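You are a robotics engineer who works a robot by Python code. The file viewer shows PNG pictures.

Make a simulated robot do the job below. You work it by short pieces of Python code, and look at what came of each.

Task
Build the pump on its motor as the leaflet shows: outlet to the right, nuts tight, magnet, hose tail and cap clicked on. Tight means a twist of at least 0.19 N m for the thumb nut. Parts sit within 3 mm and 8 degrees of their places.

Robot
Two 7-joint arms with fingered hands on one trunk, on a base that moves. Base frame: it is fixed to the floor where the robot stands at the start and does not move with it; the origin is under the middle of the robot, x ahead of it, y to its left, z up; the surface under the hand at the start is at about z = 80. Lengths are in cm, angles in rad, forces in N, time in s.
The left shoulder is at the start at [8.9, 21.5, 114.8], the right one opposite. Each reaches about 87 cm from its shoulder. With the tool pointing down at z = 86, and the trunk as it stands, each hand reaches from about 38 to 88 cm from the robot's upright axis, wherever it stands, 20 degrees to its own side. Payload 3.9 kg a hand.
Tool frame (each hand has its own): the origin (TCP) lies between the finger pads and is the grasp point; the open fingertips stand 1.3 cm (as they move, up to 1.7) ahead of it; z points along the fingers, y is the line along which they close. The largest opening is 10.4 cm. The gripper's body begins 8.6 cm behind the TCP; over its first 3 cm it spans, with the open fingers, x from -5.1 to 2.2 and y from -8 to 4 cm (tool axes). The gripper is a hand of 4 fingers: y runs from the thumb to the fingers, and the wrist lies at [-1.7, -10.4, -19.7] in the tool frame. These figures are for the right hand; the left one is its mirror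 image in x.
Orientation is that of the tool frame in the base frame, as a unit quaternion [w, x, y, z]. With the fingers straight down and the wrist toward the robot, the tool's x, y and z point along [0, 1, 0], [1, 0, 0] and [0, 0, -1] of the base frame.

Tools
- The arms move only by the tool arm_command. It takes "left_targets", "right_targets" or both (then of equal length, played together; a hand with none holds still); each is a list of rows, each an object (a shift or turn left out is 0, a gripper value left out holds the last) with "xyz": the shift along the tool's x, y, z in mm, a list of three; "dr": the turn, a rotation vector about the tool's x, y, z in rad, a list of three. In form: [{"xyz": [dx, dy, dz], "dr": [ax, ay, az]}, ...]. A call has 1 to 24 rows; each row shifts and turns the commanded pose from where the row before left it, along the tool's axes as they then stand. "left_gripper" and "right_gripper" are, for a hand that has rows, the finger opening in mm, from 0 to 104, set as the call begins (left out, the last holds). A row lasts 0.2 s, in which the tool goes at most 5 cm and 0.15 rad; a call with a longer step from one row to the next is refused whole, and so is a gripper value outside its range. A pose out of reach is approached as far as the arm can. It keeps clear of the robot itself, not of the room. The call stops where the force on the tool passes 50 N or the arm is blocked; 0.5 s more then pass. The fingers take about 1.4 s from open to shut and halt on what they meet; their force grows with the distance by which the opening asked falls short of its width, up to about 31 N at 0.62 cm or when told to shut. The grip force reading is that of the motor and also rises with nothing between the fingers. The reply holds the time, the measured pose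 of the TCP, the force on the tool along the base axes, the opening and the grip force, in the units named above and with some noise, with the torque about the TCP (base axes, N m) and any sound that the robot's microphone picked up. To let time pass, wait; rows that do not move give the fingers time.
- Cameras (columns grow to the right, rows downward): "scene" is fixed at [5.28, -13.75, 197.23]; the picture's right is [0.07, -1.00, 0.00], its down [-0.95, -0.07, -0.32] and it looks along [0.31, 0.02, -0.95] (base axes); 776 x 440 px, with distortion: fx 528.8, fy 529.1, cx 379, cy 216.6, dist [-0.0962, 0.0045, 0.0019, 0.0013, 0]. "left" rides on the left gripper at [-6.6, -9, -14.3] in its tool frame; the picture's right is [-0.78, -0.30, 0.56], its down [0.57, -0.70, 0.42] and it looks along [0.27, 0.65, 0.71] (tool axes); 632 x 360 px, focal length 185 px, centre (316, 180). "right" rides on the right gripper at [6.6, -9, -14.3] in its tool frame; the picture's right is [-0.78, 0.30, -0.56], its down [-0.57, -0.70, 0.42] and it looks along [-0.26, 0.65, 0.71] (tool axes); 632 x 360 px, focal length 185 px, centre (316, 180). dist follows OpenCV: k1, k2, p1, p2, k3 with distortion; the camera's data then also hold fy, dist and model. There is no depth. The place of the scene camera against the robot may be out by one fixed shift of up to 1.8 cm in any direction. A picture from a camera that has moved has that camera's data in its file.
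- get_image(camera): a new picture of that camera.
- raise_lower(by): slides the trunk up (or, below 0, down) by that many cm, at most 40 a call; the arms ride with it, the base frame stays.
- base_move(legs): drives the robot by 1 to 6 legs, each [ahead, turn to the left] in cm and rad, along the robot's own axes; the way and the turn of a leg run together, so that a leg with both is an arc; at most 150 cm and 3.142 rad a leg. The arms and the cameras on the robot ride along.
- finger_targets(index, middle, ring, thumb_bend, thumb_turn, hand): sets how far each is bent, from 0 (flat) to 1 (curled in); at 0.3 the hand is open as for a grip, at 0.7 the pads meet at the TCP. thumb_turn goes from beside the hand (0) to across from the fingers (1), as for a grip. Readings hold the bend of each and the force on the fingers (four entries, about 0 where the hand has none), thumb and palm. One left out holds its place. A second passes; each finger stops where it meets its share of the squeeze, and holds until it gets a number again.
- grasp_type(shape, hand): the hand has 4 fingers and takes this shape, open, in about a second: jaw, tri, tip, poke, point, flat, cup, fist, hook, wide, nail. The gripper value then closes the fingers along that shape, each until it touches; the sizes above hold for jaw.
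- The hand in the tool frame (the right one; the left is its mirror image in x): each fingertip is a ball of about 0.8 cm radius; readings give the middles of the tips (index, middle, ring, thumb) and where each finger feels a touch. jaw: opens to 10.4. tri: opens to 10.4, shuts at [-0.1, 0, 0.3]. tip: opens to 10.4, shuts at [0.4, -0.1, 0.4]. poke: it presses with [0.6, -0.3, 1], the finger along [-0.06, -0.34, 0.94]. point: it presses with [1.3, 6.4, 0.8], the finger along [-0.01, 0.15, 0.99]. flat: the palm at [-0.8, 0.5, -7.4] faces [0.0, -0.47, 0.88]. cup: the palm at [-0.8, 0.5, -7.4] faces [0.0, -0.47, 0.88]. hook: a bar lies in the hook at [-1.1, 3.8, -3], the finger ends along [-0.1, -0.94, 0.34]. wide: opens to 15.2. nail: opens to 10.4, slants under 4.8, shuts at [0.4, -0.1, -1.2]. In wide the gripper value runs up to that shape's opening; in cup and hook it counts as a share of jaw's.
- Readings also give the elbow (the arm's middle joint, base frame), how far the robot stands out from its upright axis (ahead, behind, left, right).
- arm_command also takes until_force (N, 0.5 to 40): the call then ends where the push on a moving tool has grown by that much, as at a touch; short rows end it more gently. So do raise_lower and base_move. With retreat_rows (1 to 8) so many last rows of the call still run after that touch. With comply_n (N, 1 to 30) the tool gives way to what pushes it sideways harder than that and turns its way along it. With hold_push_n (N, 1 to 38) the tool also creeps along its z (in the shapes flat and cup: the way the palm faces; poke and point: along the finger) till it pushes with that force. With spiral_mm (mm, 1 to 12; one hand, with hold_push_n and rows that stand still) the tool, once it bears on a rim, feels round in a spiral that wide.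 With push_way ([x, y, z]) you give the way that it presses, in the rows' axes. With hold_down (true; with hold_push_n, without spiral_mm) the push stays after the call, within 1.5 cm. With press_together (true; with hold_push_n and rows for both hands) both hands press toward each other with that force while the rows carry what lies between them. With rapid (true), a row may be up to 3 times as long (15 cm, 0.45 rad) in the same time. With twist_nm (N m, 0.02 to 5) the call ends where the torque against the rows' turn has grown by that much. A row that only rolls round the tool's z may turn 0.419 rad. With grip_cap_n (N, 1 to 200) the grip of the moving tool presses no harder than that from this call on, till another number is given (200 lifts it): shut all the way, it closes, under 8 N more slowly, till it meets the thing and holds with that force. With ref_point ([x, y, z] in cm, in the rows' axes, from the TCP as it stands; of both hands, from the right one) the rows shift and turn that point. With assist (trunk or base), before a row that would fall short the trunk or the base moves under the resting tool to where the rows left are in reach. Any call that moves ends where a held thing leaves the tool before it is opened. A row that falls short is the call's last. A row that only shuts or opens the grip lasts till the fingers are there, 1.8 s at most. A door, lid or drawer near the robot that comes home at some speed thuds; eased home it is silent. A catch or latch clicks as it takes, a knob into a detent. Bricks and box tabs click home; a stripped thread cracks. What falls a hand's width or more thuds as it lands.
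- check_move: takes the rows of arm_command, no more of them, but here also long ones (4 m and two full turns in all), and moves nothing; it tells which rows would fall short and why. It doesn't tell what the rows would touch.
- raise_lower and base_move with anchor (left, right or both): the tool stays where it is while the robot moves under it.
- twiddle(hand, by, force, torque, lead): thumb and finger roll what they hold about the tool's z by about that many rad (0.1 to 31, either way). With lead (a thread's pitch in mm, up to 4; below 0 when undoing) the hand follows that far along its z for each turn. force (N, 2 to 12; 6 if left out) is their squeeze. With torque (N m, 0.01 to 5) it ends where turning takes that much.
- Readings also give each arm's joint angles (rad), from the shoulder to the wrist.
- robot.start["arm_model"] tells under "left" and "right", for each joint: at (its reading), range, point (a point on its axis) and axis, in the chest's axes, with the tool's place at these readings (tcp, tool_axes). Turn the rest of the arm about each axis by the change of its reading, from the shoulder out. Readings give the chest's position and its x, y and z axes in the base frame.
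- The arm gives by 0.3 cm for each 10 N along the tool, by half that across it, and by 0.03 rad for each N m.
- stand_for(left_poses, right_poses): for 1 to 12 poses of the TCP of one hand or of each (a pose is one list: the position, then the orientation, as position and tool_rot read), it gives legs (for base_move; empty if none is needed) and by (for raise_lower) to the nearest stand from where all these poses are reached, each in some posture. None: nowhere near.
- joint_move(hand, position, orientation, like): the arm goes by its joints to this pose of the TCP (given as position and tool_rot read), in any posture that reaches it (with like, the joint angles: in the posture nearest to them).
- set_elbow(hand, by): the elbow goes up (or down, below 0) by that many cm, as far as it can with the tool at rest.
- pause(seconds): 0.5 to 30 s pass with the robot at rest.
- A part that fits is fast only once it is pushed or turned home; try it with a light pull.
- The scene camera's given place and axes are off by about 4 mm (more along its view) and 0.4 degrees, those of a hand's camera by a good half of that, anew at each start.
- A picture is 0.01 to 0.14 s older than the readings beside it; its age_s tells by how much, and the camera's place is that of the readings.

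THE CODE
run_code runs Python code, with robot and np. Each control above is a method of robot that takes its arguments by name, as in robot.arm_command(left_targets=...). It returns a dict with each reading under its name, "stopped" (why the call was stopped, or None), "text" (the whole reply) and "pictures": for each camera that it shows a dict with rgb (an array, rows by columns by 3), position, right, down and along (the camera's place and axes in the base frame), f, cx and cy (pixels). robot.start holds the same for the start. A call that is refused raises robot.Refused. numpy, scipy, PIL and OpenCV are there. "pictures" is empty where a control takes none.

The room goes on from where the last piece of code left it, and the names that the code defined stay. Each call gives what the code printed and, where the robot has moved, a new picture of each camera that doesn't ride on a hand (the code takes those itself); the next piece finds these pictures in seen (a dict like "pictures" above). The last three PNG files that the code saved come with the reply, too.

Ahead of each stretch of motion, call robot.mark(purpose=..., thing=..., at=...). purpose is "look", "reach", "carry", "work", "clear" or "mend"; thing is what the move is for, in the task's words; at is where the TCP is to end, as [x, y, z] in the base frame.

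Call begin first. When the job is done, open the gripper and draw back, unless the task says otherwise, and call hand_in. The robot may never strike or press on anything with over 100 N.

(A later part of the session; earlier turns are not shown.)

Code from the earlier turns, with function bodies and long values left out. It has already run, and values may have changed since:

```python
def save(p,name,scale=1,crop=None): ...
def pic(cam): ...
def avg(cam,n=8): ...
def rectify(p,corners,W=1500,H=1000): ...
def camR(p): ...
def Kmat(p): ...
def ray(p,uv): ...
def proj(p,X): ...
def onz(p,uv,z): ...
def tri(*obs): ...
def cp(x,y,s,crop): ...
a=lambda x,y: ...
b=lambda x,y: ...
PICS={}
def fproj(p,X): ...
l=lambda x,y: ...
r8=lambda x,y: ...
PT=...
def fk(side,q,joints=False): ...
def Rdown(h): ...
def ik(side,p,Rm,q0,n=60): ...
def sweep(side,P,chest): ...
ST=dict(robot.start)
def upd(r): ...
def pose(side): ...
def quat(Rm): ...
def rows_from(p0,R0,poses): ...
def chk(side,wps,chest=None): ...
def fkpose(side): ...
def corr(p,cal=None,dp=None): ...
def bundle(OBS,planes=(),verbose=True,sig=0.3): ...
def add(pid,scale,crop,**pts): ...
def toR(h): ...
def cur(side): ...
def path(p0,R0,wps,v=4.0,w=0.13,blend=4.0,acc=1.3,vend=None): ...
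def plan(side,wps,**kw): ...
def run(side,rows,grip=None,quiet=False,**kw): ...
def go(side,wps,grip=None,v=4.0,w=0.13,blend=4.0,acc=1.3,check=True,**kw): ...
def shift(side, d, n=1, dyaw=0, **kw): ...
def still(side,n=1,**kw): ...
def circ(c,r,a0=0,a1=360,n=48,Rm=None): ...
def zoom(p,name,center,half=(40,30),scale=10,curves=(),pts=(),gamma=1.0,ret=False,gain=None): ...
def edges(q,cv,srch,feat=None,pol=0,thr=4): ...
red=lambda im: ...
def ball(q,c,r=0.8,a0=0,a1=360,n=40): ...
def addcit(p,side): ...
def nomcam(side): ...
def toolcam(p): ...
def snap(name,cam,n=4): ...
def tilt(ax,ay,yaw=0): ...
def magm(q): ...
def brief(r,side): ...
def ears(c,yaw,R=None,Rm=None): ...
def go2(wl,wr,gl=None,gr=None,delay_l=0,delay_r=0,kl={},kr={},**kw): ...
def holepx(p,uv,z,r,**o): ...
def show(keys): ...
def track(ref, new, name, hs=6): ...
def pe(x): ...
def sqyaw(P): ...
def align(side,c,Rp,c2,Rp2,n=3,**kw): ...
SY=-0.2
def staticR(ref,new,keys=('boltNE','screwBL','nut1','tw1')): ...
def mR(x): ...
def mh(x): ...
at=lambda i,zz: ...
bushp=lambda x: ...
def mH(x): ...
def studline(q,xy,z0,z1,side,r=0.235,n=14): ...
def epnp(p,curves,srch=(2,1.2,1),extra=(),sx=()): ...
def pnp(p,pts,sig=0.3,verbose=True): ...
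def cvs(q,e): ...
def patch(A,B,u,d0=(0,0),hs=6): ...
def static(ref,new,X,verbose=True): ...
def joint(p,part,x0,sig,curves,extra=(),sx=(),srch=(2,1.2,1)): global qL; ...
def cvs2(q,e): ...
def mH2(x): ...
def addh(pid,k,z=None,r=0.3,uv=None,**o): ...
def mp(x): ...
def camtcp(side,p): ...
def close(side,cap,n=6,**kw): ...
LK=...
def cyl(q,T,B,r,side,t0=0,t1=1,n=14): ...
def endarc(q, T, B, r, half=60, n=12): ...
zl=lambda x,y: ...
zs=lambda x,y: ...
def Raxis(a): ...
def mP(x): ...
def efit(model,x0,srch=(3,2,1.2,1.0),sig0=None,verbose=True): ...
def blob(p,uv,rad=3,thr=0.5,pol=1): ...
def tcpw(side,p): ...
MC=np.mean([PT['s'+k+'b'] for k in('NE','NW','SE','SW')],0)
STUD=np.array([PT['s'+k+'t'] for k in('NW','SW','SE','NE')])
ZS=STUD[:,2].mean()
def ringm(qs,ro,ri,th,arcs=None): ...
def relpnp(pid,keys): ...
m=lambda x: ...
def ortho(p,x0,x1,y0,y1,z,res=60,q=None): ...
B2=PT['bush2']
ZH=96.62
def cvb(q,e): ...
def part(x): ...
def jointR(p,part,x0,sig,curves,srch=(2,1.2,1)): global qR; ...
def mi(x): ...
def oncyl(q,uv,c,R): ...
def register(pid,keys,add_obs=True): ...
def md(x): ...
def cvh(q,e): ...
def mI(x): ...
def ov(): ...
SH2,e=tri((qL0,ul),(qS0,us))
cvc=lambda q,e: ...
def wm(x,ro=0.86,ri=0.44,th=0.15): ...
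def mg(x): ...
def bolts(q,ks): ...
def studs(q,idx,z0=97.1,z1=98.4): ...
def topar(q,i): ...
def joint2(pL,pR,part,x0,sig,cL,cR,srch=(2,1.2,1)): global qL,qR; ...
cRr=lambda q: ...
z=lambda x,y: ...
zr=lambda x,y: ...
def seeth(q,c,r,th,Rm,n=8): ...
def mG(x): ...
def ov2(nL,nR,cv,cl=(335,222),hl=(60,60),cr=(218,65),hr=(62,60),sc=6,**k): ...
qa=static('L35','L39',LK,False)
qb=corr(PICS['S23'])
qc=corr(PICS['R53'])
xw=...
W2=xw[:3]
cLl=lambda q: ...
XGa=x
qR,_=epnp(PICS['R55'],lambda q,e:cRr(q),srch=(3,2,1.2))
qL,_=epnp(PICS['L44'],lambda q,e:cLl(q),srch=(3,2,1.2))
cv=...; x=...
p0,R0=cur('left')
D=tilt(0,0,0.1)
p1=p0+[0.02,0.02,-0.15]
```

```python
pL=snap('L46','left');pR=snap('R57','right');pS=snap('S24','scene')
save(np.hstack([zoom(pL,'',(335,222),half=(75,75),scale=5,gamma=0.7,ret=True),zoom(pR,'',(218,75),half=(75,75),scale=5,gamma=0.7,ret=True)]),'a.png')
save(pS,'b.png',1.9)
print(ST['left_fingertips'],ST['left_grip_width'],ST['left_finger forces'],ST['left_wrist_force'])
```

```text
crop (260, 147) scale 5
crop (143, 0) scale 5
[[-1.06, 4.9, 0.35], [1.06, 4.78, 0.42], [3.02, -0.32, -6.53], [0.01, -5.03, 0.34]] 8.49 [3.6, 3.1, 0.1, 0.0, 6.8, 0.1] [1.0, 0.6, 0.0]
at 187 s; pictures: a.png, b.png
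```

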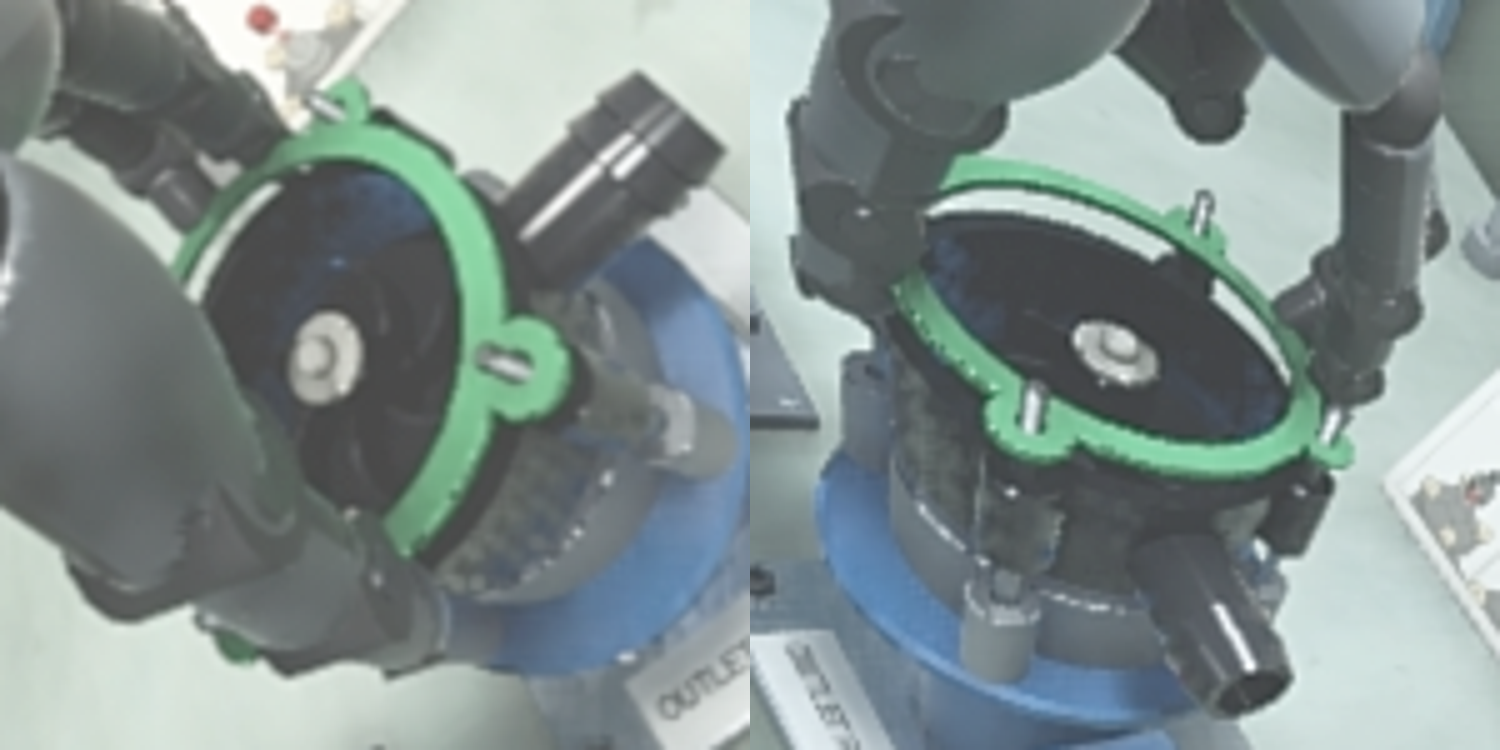

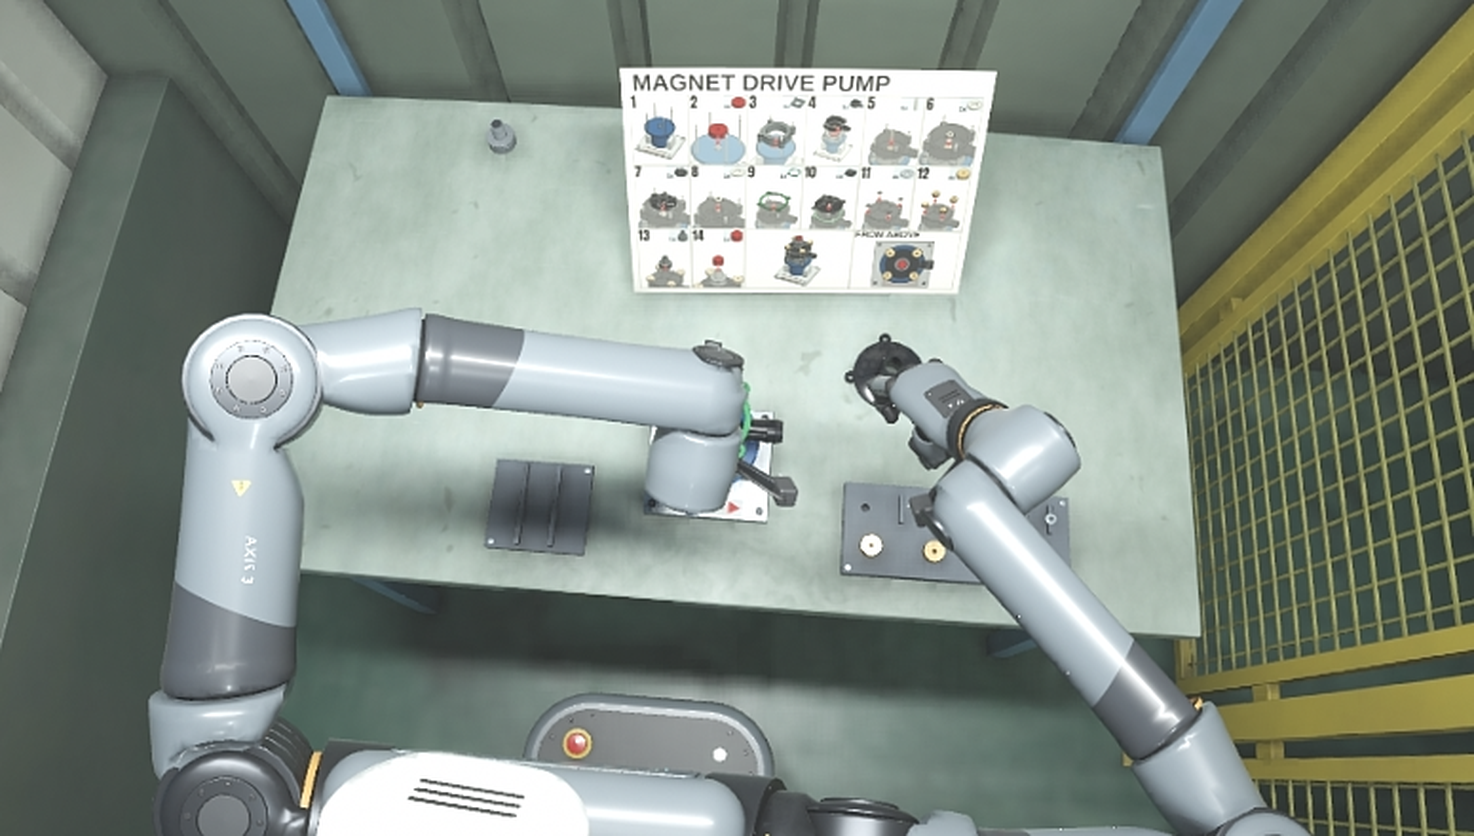

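```python
robot.mark(purpose='carry',thing='gasket',at=[38.4,-8.42,97.5])
r=shift('left',[0,0,-0.5],n=3,until_force=2)
robot.mark(purpose='clear',thing='gasket',at=[39,11,104])
r=still('left',2,grip=102)
pL=snap('L47','left');pR=snap('R58','right')
save(np.hstack([zoom(pL,'',(335,222),half=(75,75),scale=5,gamma=0.7,ret=True),zoom(pR,'',(218,75),half=(75,75),scale=5,gamma=0.7,ret=True)]),'a.png')
```

```text
[left] t=188.4 p=[38.49 -8.37 97.34] h=-6.9 zax=[0.03  0.144] F=[-0.1, 0.4, 0.3] M=[-0.01, 0.02, 0.1] w=8.49 gf=9.1 ff=[3.7, 3.3, 0.0, 0.0, 6.8, 0.1]
   touch [[-1.08, 4.34, 0.06], [0.86, 4.12, 0.32], None, [0.05, -4.4, 0.05]]
   >> left joints allow a turn about the tool's z of: [0.873, -5.585]
[left] t=190.0 p=[38.48 -8.38 97.35] h=-6.9 zax=[0.031 0.144] F=[0.02, 0.02, 0.2] M=[0.0, 0.01, 0.02] w=10.14 gf=0.0 ff=[0.0, 0.0, 0.0, 0.0, 0.0, 0.1]
   >> left joints allow a turn about the tool's z of: [0.873, -5.585]
crop (260, 147) scale 5
crop (143, 0) scale 5
at 190 s; pictures: scene, a.png
```

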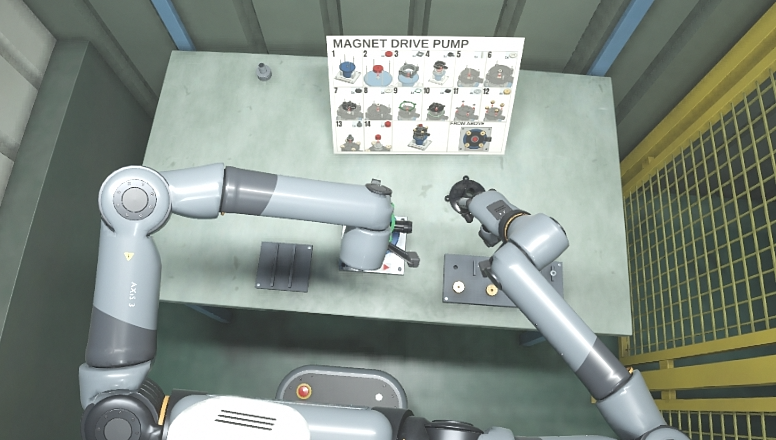

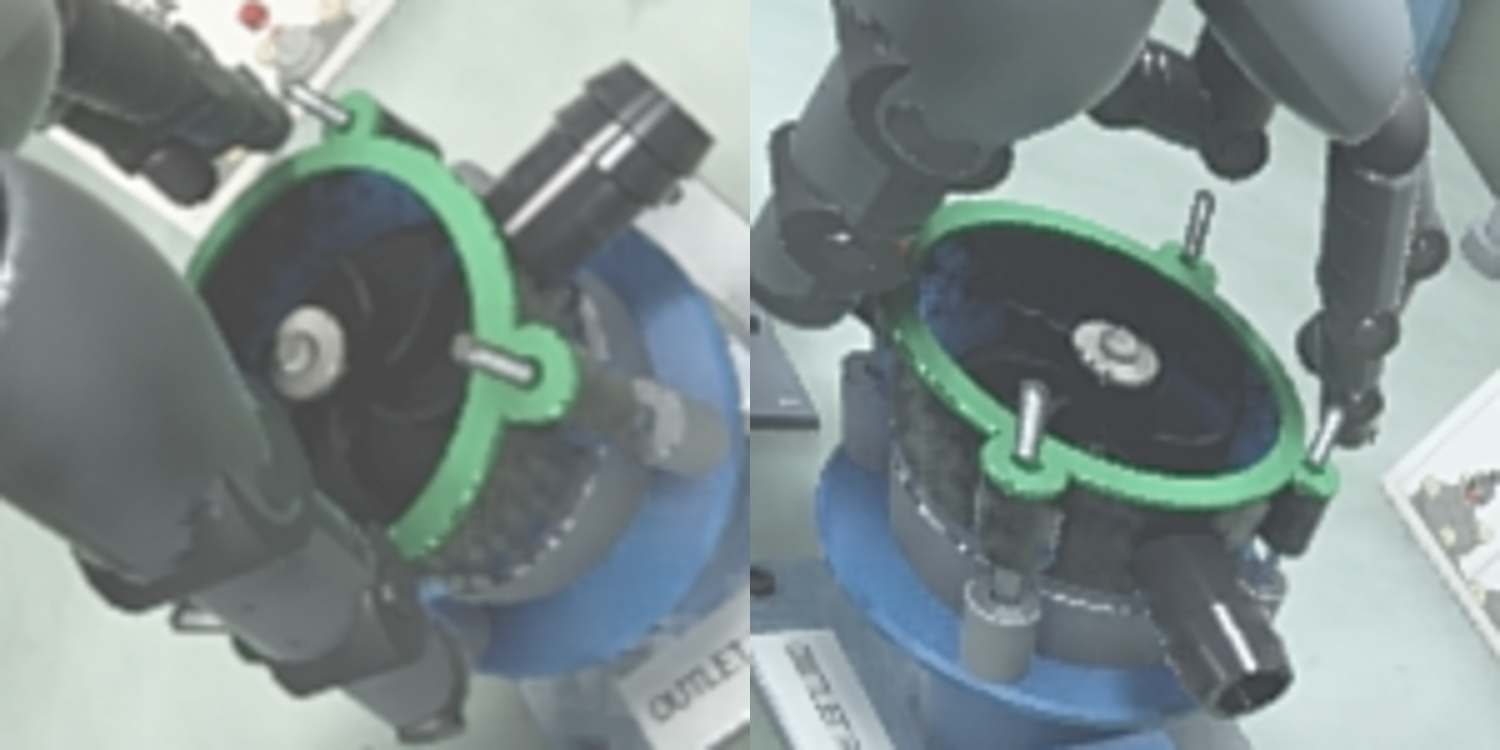

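```python
print(W2,B2,SH2,MC)
save(np.hstack([zoom(pL,'',(322,217),half=(18,18),scale=20,gamma=0.5,ret=True),zoom(pR,'',(216,70),half=(18,18),scale=20,gamma=0.5,ret=True)]),'a.png')
```

```text
[38.719 -8.14  96.779] [38.695 -8.258 93.611] [38.691 -8.166 97.129] [38.677 -8.318 90.013]
crop (304, 199) scale 20
crop (198, 52) scale 20
at 190 s; pictures: a.png
```

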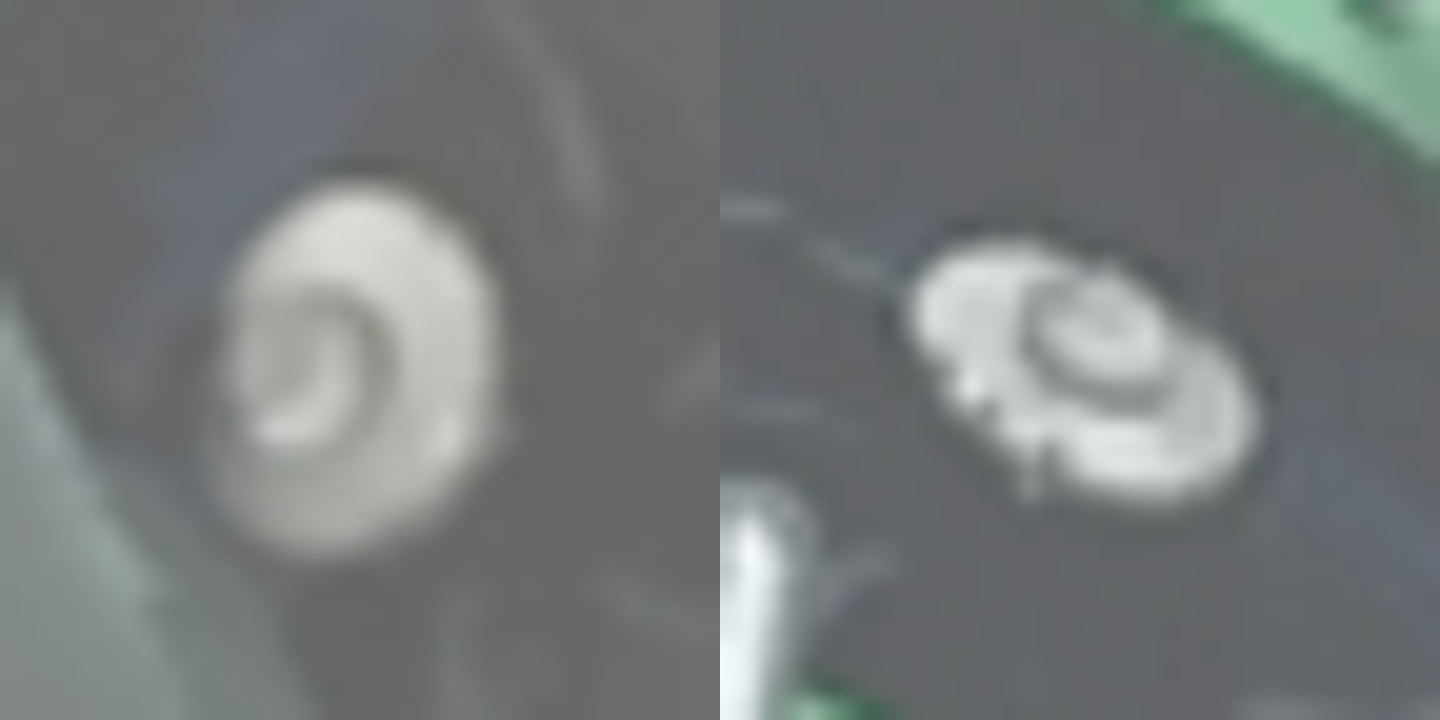

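```python
def inpic(q,cv,m=3):
    u=fproj(q,cv);return (u[:,0]>m).all() and (u[:,1]>m).all() and (u[:,0]<631-m).all() and (u[:,1]<359-m).all()
def part(x):
    out=[]
    for q in (qL,qR):
        out+=ringm([q],0.88,0.36,0.15)(np.r_[x[:5]])[:2]
        v=np.array([x[5],x[6],x[7]])-q['position'];a_=np.degrees(np.arctan2(v[1],v[0]))
        # gasket inner edge, far side (top edge of near side also)
        out+=[(q,circ([x[5],x[6],x[7]],x[8],a_+140,a_+220,14),{})]
    out+=[(qL,circ([x[5],x[6],x[7]],x[8],-110,20,20),{}),(qR,circ([x[5],x[6],x[7]],x[9],60,110,10),{})]
    return out
cL_=lambda q:studs(q,[2,3],97.2,98.4)+[topar(q,2),topar(q,3)]+bolts(q,[])
cR_=lambda q:bolts(q,['boltSE'])+studs(q,[0,2,3],97.3,98.4)+[topar(q,0),topar(q,2),topar(q,3)]+[(circ(PT[k],.24,0,345,10),{}) for k in('nut1','nut2')]+[(circ(PT['screwBL'],.33,0,345,10),{})]
x,cv=joint2(pL,pR,part,[38.7,-8.16,96.6,0,0,38.68,-8.3,96.8,3.85,4.5],[.1,.1,.3,.05,.05,.1,.1,.2,.2,.2],cL_,cR_,srch=(2.5,1.5,1))
ov2(0,0,cv,cl=(330,212),hl=(62,62),cr=(216,70),hr=(62,62))
```

```text
pose [38.729 -8.253 96.736 -0.031  0.008 38.703 -8.298 96.861  3.895  4.533] dp [ 0.08 -0.1  -0.03] [ 0.04 -0.04  0.08]
crop (268, 150) scale 6
crop (154, 8) scale 6
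at 190 s; pictures: a.png
```

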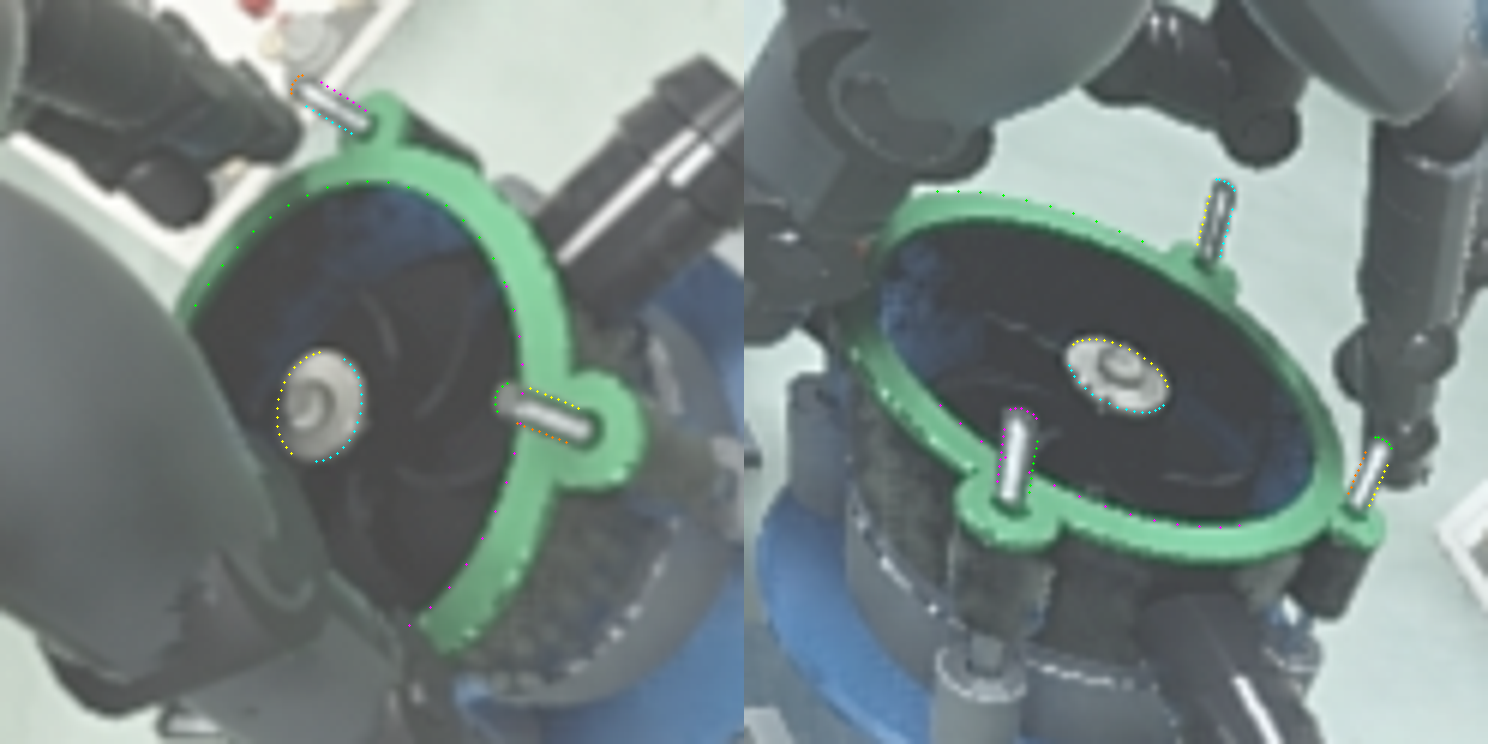

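```python
CC=np.mean([PT[k] for k in('earN','earE','earS','earW')],0);print(CC)
c=[]
for k,p in PICS.items():
    q=corr(p);d=CC+[0,0,1.5]-q['position'];dep=d@q['along']
    if dep>0:
        u=fproj(q,CC+[0,0,1.5])[0]
        if 15<u[0]<p['rgb'].shape[1]-15 and 15<u[1]<p['rgb'].shape[0]-15: c.append((k,round(q['f']/dep,1),u.round().tolist(),q['position'].round().tolist()))
for x in c: print(x)
save(pR,'a.png',2.3)
```

```text
[ 51.709 -29.966  80.459]
('S0', np.float64(4.2), [469.0, 194.0], [5.0, -13.0, 198.0])
('L0', np.float64(5.8), [593.0, 245.0], [53.0, -8.0, 136.0])
('R0', np.float64(3.9), [201.0, 189.0], [31.0, -39.0, 134.0])
('L1', np.float64(4.9), [533.0, 201.0], [43.0, -8.0, 136.0])
('R1', np.float64(3.4), [225.0, 164.0], [21.0, -39.0, 134.0])
('L2', np.float64(4.1), [522.0, 214.0], [43.0, -8.0, 146.0])
('R2', np.float64(3.0), [219.0, 178.0], [21.0, -39.0, 144.0])
('S2', np.float64(4.2), [469.0, 194.0], [5.0, -13.0, 198.0])
('L3', np.float64(4.1), [521.0, 215.0], [43.0, -8.0, 146.0])
('S3', np.float64(4.2), [469.0, 194.0], [5.0, -13.0, 198.0])
('L4', np.float64(4.1), [521.0, 214.0], [43.0, -8.0, 146.0])
('S4', np.float64(4.2), [469.0, 194.0], [5.0, -13.0, 198.0])
('S5', np.float64(4.2), [469.0, 194.0], [5.0, -13.0, 198.0])
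('R10', np.float64(4.7), [316.0, 212.0], [27.0, -28.0, 113.0])
('S6', np.float64(4.2), [469.0, 194.0], [5.0, -13.0, 198.0])
('L8', np.float64(5.2), [440.0, 128.0], [29.0, -14.0, 116.0])
('R11', np.float64(4.7), [315.0, 212.0], [27.0, -28.0, 113.0])
('S7', np.float64(4.2), [469.0, 194.0], [5.0, -13.0, 198.0])
('L9', np.float64(5.4), [443.0, 117.0], [29.0, -15.0, 115.0])
('R12', np.float64(4.7), [315.0, 212.0], [27.0, -28.0, 113.0])
('R13', np.float64(4.7), [315.0, 212.0], [27.0, -28.0, 113.0])
('R14', np.float64(4.7), [315.0, 212.0], [27.0, -28.0, 113.0])
('S8', np.float64(4.2), [469.0, 194.0], [5.0, -13.0, 198.0])
('L12', np.float64(5.1), [442.0, 133.0], [30.0, -15.0, 117.0])
('R15', np.float64(4.7), [315.0, 212.0], [27.0, -28.0, 113.0])
('L13', np.float64(5.3), [444.0, 126.0], [29.0, -15.0, 117.0])
('R16', np.float64(4.7), [315.0, 212.0], [27.0, -28.0, 113.0])
('L14', np.float64(5.4), [443.0, 122.0], [29.0, -16.0, 115.0])
('R17', np.float64(4.7), [315.0, 212.0], [27.0, -28.0, 113.0])
('R18', np.float64(4.7), [315.0, 212.0], [27.0, -28.0, 113.0])
('L15', np.float64(4.0), [419.0, 76.0], [28.0, 10.0, 118.0])
('R19', np.float64(7.2), [376.0, 311.0], [28.0, -36.0, 103.0])
('S9', np.float64(4.2), [469.0, 194.0], [5.0, -13.0, 198.0])
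('R20', np.float64(8.2), [406.0, 313.0], [28.0, -37.0, 99.0])
('R21', np.float64(8.2), [406.0, 313.0], [28.0, -37.0, 99.0])
('L16', np.float64(4.0), [419.0, 76.0], [28.0, 10.0, 118.0])
('L17', np.float64(4.0), [419.0, 76.0], [28.0, 10.0, 118.0])
('S10', np.float64(4.2), [469.0, 194.0], [5.0, -13.0, 198.0])
('L18', np.float64(4.0), [419.0, 76.0], [28.0, 10.0, 118.0])
('S11', np.float64(4.2), [469.0, 194.0], [5.0, -13.0, 198.0])
('L19', np.float64(4.0), [419.0, 76.0], [28.0, 10.0, 118.0])
('L20', np.float64(4.0), [419.0, 76.0], [28.0, 10.0, 118.0])
('L21', np.float64(4.0), [419.0, 76.0], [28.0, 10.0, 118.0])
('R27', np.float64(6.6), [394.0, 255.0], [26.0, -40.0, 100.0])
('L22', np.float64(4.0), [419.0, 76.0], [28.0, 10.0, 118.0])
('S12', np.float64(4.2), [469.0, 194.0], [5.0, -13.0, 198.0])
('R28', np.float64(7.1), [409.0, 254.0], [27.0, -39.0, 98.0])
('R29', np.float64(7.1), [410.0, 253.0], [27.0, -40.0, 98.0])
('L23', np.float64(4.0), [419.0, 76.0], [28.0, 10.0, 118.0])
('S13', np.float64(4.2), [469.0, 194.0], [5.0, -13.0, 198.0])
('R30', np.float64(6.6), [396.0, 257.0], [26.0, -39.0, 100.0])
('L24', np.float64(4.0), [419.0, 76.0], [28.0, 10.0, 118.0])
('S14', np.float64(4.2), [469.0, 194.0], [5.0, -13.0, 198.0])
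('R31', np.float64(7.1), [423.0, 253.0], [25.0, -40.0, 96.0])
('R32', np.float64(7.1), [418.0, 252.0], [26.0, -40.0, 97.0])
('R33', np.float64(6.7), [408.0, 254.0], [25.0, -40.0, 99.0])
('L25', np.float64(4.0), [419.0, 76.0], [28.0, 10.0, 118.0])
('S15', np.float64(4.2), [469.0, 194.0], [5.0, -13.0, 198.0])
('R34', np.float64(6.4), [309.0, 88.0], [24.0, -24.0, 97.0])
('R35', np.float64(6.6), [309.0, 80.0], [24.0, -24.0, 96.0])
('R36', np.float64(6.6), [309.0, 78.0], [23.0, -25.0, 96.0])
('R37', np.float64(6.5), [305.0, 82.0], [24.0, -25.0, 97.0])
('R38', np.float64(5.7), [387.0, 217.0], [22.0, -29.0, 101.0])
('L26', np.float64(4.0), [419.0, 76.0], [28.0, 10.0, 118.0])
('S16', np.float64(4.2), [469.0, 194.0], [5.0, -13.0, 198.0])
('L27', np.float64(4.0), [419.0, 76.0], [28.0, 10.0, 118.0])
('S17', np.float64(4.2), [469.0, 194.0], [5.0, -13.0, 198.0])
('L28', np.float64(4.0), [419.0, 76.0], [28.0, 10.0, 118.0])
('L29', np.float64(4.0), [419.0, 76.0], [28.0, 10.0, 118.0])
('R43', np.float64(4.6), [314.0, 214.0], [27.0, -28.0, 114.0])
('L30', np.float64(4.0), [419.0, 76.0], [28.0, 10.0, 118.0])
('S18', np.float64(4.2), [469.0, 194.0], [5.0, -13.0, 198.0])
('L33', np.float64(5.5), [445.0, 125.0], [30.0, -15.0, 115.0])
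('R44', np.float64(4.6), [314.0, 213.0], [27.0, -28.0, 114.0])
('S19', np.float64(4.2), [469.0, 194.0], [5.0, -13.0, 198.0])
('L34', np.float64(5.6), [441.0, 118.0], [29.0, -15.0, 113.0])
('R45', np.float64(4.6), [314.0, 213.0], [27.0, -28.0, 114.0])
('L35', np.float64(4.0), [418.0, 77.0], [28.0, 10.0, 118.0])
('R46', np.float64(6.6), [294.0, 93.0], [25.0, -30.0, 98.0])
('S20', np.float64(4.2), [469.0, 194.0], [5.0, -13.0, 198.0])
('R47', np.float64(7.0), [301.0, 79.0], [25.0, -31.0, 96.0])
('R48', np.float64(7.0), [300.0, 78.0], [25.0, -31.0, 96.0])
('R49', np.float64(6.8), [298.0, 81.0], [25.0, -31.0, 97.0])
('L36', np.float64(4.0), [418.0, 77.0], [28.0, 10.0, 118.0])
('S21', np.float64(4.2), [469.0, 194.0], [5.0, -13.0, 198.0])
('L37', np.float64(4.0), [418.0, 77.0], [28.0, 10.0, 118.0])
('S22', np.float64(4.2), [469.0, 194.0], [5.0, -13.0, 198.0])
('L38', np.float64(4.0), [418.0, 77.0], [28.0, 10.0, 118.0])
('R53', np.float64(4.6), [312.0, 215.0], [27.0, -28.0, 114.0])
('L39', np.float64(4.0), [418.0, 77.0], [28.0, 10.0, 118.0])
('S23', np.float64(4.2), [469.0, 194.0], [5.0, -13.0, 198.0])
('L43', np.float64(5.2), [426.0, 122.0], [29.0, -14.0, 114.0])
('R54', np.float64(4.7), [312.0, 214.0], [27.0, -28.0, 114.0])
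('L44', np.float64(5.7), [436.0, 100.0], [28.0, -16.0, 112.0])
('R55', np.float64(4.6), [312.0, 214.0], [27.0, -28.0, 114.0])
('L45', np.float64(5.9), [433.0, 95.0], [28.0, -16.0, 111.0])
('R56', np.float64(4.6), [313.0, 214.0], [27.0, -28.0, 114.0])
('L46', np.float64(5.9), [433.0, 95.0], [28.0, -16.0, 111.0])
('R57', np.float64(4.6), [313.0, 214.0], [27.0, -28.0, 114.0])
('S24', np.float64(4.2), [469.0, 194.0], [5.0, -13.0, 198.0])
('L47', np.float64(6.0), [432.0, 93.0], [28.0, -16.0, 110.0])
('R58', np.float64(4.7), [312.0, 214.0], [27.0, -28.0, 114.0])
at 190 s; pictures: a.png
```

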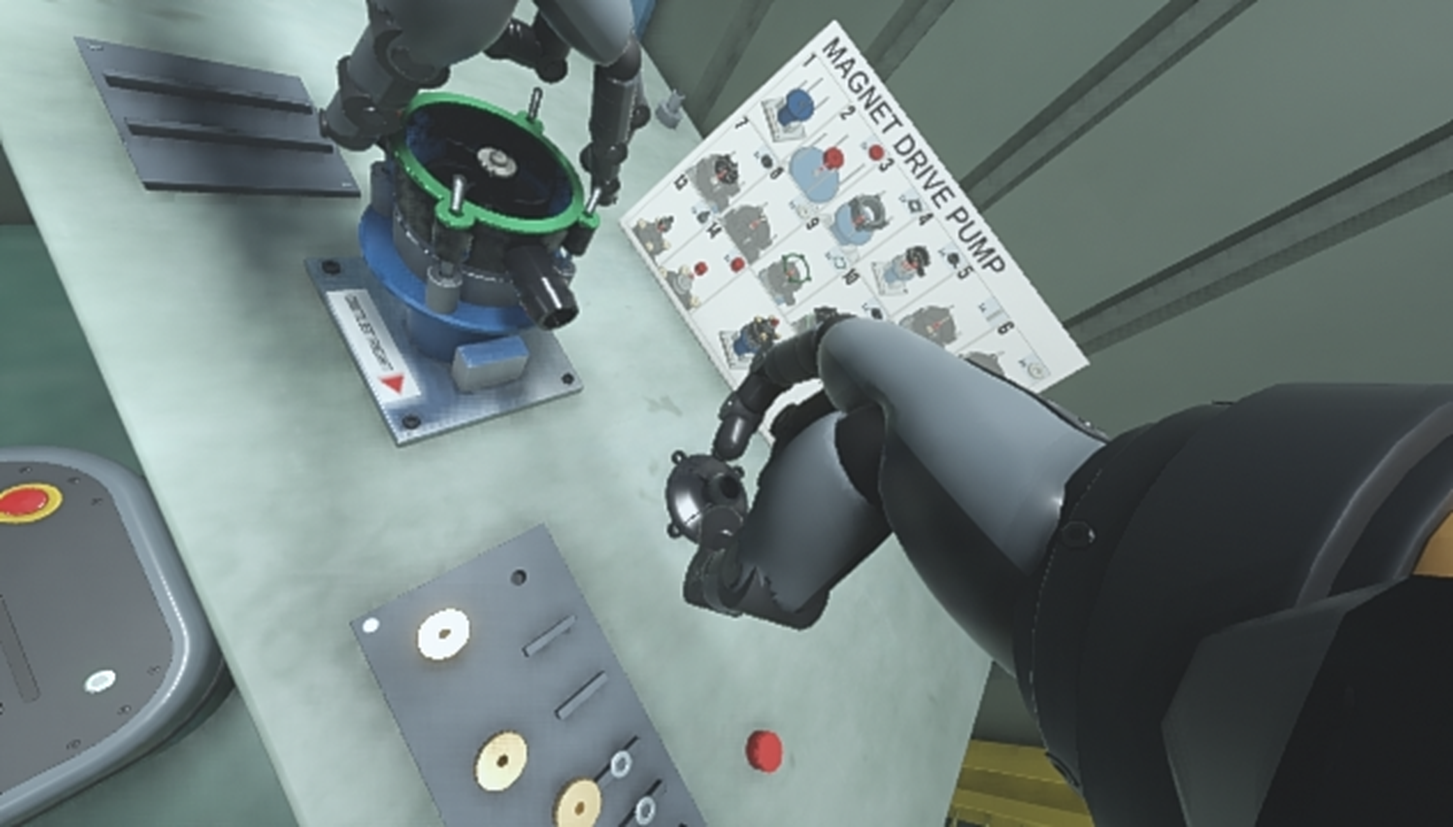

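```python
cv=[circ([*CC[:2],80.45],4.5),circ([*CC[:2],84],1.1,n=24)]
ims=[zoom(PICS[k],'',CC+[0,0,1.5],half=(50,45),scale=5,gamma=0.5,ret=True,curves=cv,pts=[PT[k2] for k2 in('earN','earE','earS','earW')]) for k in('R20','R35','R47','L0','L45','R29')]
save(np.vstack([np.hstack(ims[:3]),np.hstack(ims[3:])]),'a.png')
```

```text
crop (356, 268) scale 5
crop (259, 35) scale 5
crop (251, 34) scale 5
crop (543, 200) scale 5
crop (383, 50) scale 5
crop (360, 208) scale 5
at 190 s; pictures: a.png
```

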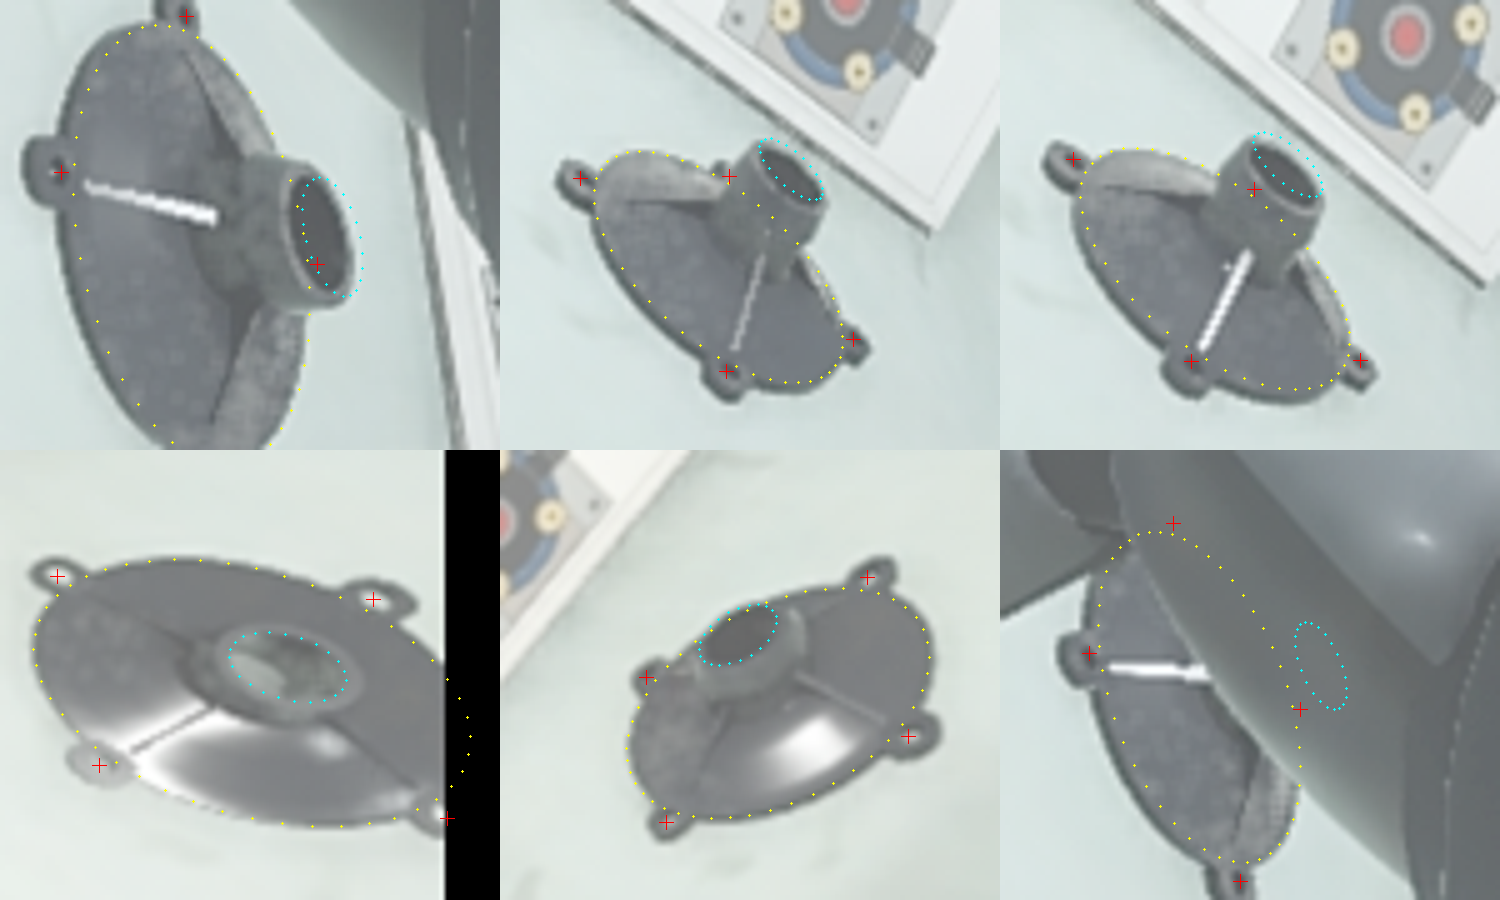

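```python
def covermodel(q,c,yaw,Rb,H,Ro,Ri,Re=0.72,Rm=None,th=0.4,which=range(4),base=True,sock=True):
    Rm=np.eye(3) if Rm is None else Rm
    v=Rm.T@(np.array(c)-q['position']);a_=np.degrees(np.arctan2(v[1],v[0]));n=Rm[:,2];out=[]
    if sock:
        out+=[circ(c+n*H,Ri,0,345,24,Rm)]
    if base:
        for k in range(4):
            a0=yaw+45+90*k+18;a1=a0+54;m=(a0+a1)/2
            near=np.cos(np.radians(m-a_))<-0.5
            if near: out+=[circ(c-n*th,Rb,a0,a1,10,Rm)]
    E=ears(c,yaw,None,Rm)
    for k in which:
        a0=yaw+45+90*k
        v=Rm.T@(E[k]-q['position']);ae=np.degrees(np.arctan2(v[1],v[0]))
        t=np.arange(a0-85,a0+86,12.)
        far=np.cos(np.radians(t-ae))>0.15;nr=np.cos(np.radians(t-ae))<-0.15
        for msk,dz in((far,0),(nr,-th)):
            tt=t[msk]
            if len(tt)>2 and np.ptp(tt)<=12*(len(tt)-1)+1: out+=[circ(E[k]+n*dz,Re,tt[0],tt[-1],len(tt),Rm)]
    return [(q,c_,{}) for c_ in out]
ks=['R20','R35','R47','L45','L34','L8']
def mm(x):
    out=[]
    for i,k in enumerate(ks):
        q=corr(PICS[k],None,PICS[k].get('dp',np.zeros(6))+np.r_[0,0,0,x[8+3*i:11+3*i]]);q['_c']=1;q['k']=k
        c=np.array([x[0],x[1],80.46]);v=c-q['position'];a_=np.degrees(np.arctan2(v[1],v[0]))
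        wh=[j for j in range(4) if np.cos(np.radians(x[2]+45+90*j-a_))<0.6]
        out+=covermodel(q,c,x[2],x[3],x[4],x[5],x[6],x[7],which=wh)
        if k[0]=='R': out+=[(q,circ(c+[0,0,x[4]],x[5],a_-70,a_+70,10),{})]
    return out
x=efit(mm,[51.71,-29.97,-38,4.5,3.45,1.4,1.1,0.72]+[0]*18,sig0=[.1,.1,2,.2,.3,.1,.1,.1]+[.004]*18,srch=(3,2,1.2))
cv=mm(x);ims=[]
for k in ks:
    q=[c_[0] for c_ in cv if c_[0]['k']==k][0]
    ims.append(zoom(q,'',CC+[0,0,1.5],half=(50,45),scale=5,gamma=0.5,ret=True,curves=[c_[1] for c_ in cv if c_[0]['k']==k]))
save(np.vstack([np.hstack(ims[:3]),np.hstack(ims[3:])]),'a.png')
```

```text
Traceback (most recent call last):
  File "code128", line 32, in <module>
    x=efit(mm,[51.71,-29.97,-38,4.5,3.45,1.4,1.1,0.72]+[0]*18,sig0=[.1,.1,2,.2,.3,.1,.1,.1]+[.004]*18,srch=(3,2,1.2))
  File "code71", line 10, in efit
    s=least_squares(res,x,x_scale=np.minimum(np.array(sig0),0.05) if sig0 is not None else 0.05);x=s.x
  File "code71", line 7, in res
    r=np.concatenate([((fproj(q,cv)-e[0])*e[1]).sum(1)[e[2]]/0.25 for (q,cv,o),e in zip(model(x),E)])
                        ~~~~~~~~~~~^~~~~
ValueError: operands could not be broadcast together with shapes (12,2) (13,2)
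at 190 s; pictures: none, as the robot has not moved
```

```python
def covermodel(q,c,yaw,Rb,H,Ro,Ri,Re=0.72,Rm=None,th=0.4,which=range(4),base=True,sock=True,ref=None,holes=(),rh=0.29):
    Rm=np.eye(3) if Rm is None else Rm
    c0,y0,cam0=ref;c=np.array(c)
    v=np.array(c0)-cam0;a_=np.degrees(np.arctan2(v[1],v[0]));n=Rm[:,2];out=[]
    if sock: out+=[circ(c+n*H,Ri,0,345,24,Rm)]
    if base:
        for k in range(4):
            a0=45+90*k+18;a1=a0+54;m=(a0+a1)/2+y0
            if np.cos(np.radians(m-a_))<-0.5: out+=[circ(c-n*th,Rb,a0+yaw,a1+yaw,10,Rm)]
    E=ears(c,yaw,None,Rm);E0=ears(c0,y0)
    for k in which:
        a0=45+90*k;v=E0[k]-cam0;ae=np.degrees(np.arctan2(v[1],v[0]))
        t=np.arange(a0-85,a0+86,12.)
        far=np.cos(np.radians(t+y0-ae))>0.15;nr=np.cos(np.radians(t+y0-ae))<-0.15
        for msk,dz in((far,0),(nr,-th)):
            tt=t[msk]
            if len(tt)>2 and np.ptp(tt)<=12*(len(tt)-1)+1: out+=[circ(E[k]+n*dz,Re,tt[0]+yaw,tt[-1]+yaw,len(tt),Rm)]
    return [(q,c_,{}) for c_ in out]
def mm(x):
    out=[]
    for i,k in enumerate(ks):
        q=corr(PICS[k],None,PICS[k].get('dp',np.zeros(6))+np.r_[0,0,0,x[8+3*i:11+3*i]]);q['_c']=1;q['k']=k
        cam0=np.array(PICS[k]['position']);c=np.array([x[0],x[1],80.46]);v=CC-cam0;a_=np.degrees(np.arctan2(v[1],v[0]))
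        wh=[j for j in range(4) if np.cos(np.radians(-38+45+90*j-a_))<0.6]
        out+=covermodel(q,c,x[2],x[3],x[4],x[5],x[6],x[7],which=wh,ref=(CC,-38,cam0))
        if k[0]=='R': out+=[(q,circ(c+[0,0,x[4]],x[5],a_-70,a_+70,10),{})]
    return out
x=efit(mm,[51.71,-29.97,-38,4.5,3.45,1.4,1.1,0.72]+[0]*18,sig0=[.1,.1,2,.2,.3,.1,.1,.1]+[.004]*18,srch=(3,2,1.2))
cv=mm(x);ims=[]
for k in ks:
    q=[c_[0] for c_ in cv if c_[0]['k']==k][0]
    ims.append(zoom(q,'',CC+[0,0,1.5],half=(50,45),scale=5,gamma=0.5,ret=True,curves=[c_[1] for c_ in cv if c_[0]['k']==k]))
save(np.vstack([np.hstack(ims[:3]),np.hstack(ims[3:])]),'a.png')
```

```text
fit [ 51.606 -30.02  -37.761   4.588   3.373   1.267   1.102   0.746   0.002  -0.002   0.001   0.001   0.001   0.     -0.002  -0.002  -0.001   0.002  -0.001
  -0.001   0.004  -0.001  -0.003   0.002  -0.002  -0.002] sd [0.055 0.047 0.172 0.014 0.015 0.027 0.012 0.01  0.002 0.002 0.003 0.001 0.002 0.002 0.001 0.002 0.003 0.002 0.002 0.003 0.002 0.001 0.003 0.002 0.001 0.003] med px 0.11 n [23, 10, 10, 8, 5, 13, 0, 0, 10, 21, 10, 6, 7, 13, 9, 5, 10, 21, 10, 10, 7, 6, 14, 8, 6, 10, 20, 10, 4, 9, 3, 11, 21, 10, 4, 9, 3, 10, 16, 10, 4, 9, 3, 10]
crop (355, 267) scale 5
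crop (259, 35) scale 5
crop (250, 34) scale 5
crop (383, 49) scale 5
crop (391, 72) scale 5
crop (389, 82) scale 5
at 190 s; pictures: a.png
```

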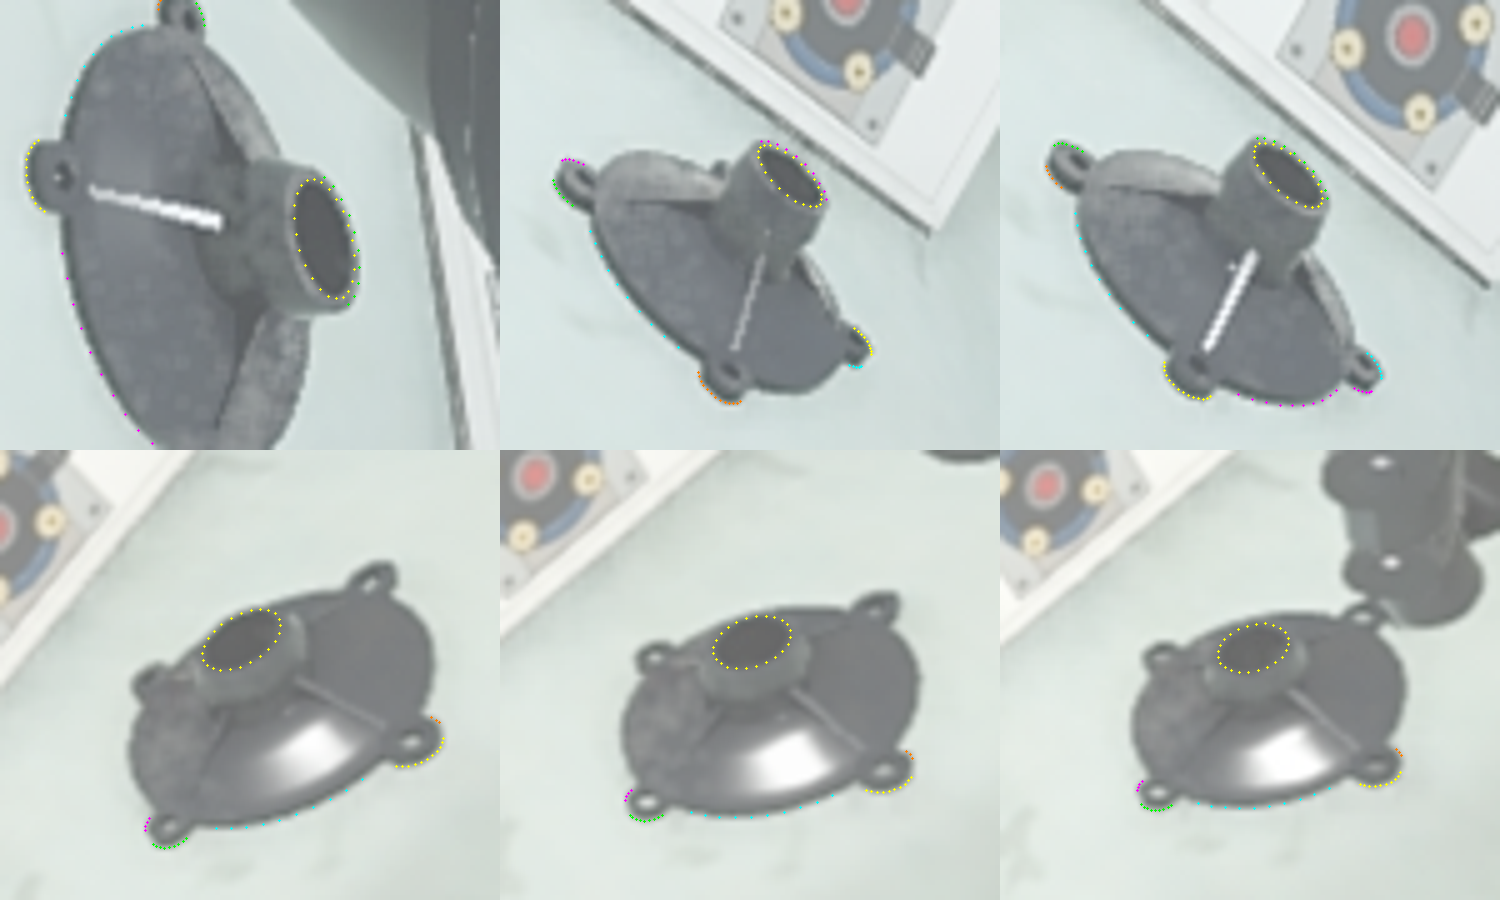

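```python
CV=np.array([51.66,-30.0,80.46]);CY=-37.8
robot.mark(purpose='reach',thing='cover',at=[51.66,-30.0,83.7])
upd(robot.grasp_type(shape='tri',hand='right'))
p0,R0=cur('left')
r=go2([(p0[0],p0[1],103.5,R0),(39,11,104,-30)],[(51.66,-30.0,91.5,52),(51.66,-30.0,87.0,52)],gr=52,kl=dict(blend=2.5),kr=dict(blend=3))
pL=snap('L48','left');pR=snap('R59','right');pS=snap('S25','scene')
save(pR,'a.png',2.3)
save(np.hstack([zoom(pL,'',[*MC[:2],96],half=(60,60),scale=6,gamma=0.7,ret=True),zoom(pS,'',[*MC[:2],96],half=(40,40),scale=9,gamma=0.7,ret=True)]),'b.png')
```

```text
[left] t=193.3 p=[ 38.86  11.07 104.02] h=-29.8 zax=[0.004 0.002] F=[0.2, 0.6, 0.7] M=[0.01, 0.01, -0.01] w=10.14 gf=0.1 ff=[0.1, 0.1, 0.0, 0.0, 0.0, 0.0]
   >> left joints allow a turn about the tool's z of: [0.175, -5.934] | right joints allow a turn about the tool's z of: [2.618, -1.222]
[right] t=193.3 p=[ 51.62 -29.94  86.98] h=51.9 zax=[-0.005 -0.006] F=[-0.3, 0.4, 0.8] M=[0.04, 0.0, 0.01] w=5.22 gf=0.0 ff=[0.0, 0.1, 0.0, 0.0, 0.0, 0.0]
   >> left joints allow a turn about the tool's z of: [0.175, -5.934] | right joints allow a turn about the tool's z of: [2.618, -1.222]
crop (366, 50) scale 6
crop (332, 182) scale 9
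at 193 s; pictures: scene, a.png, b.png
```

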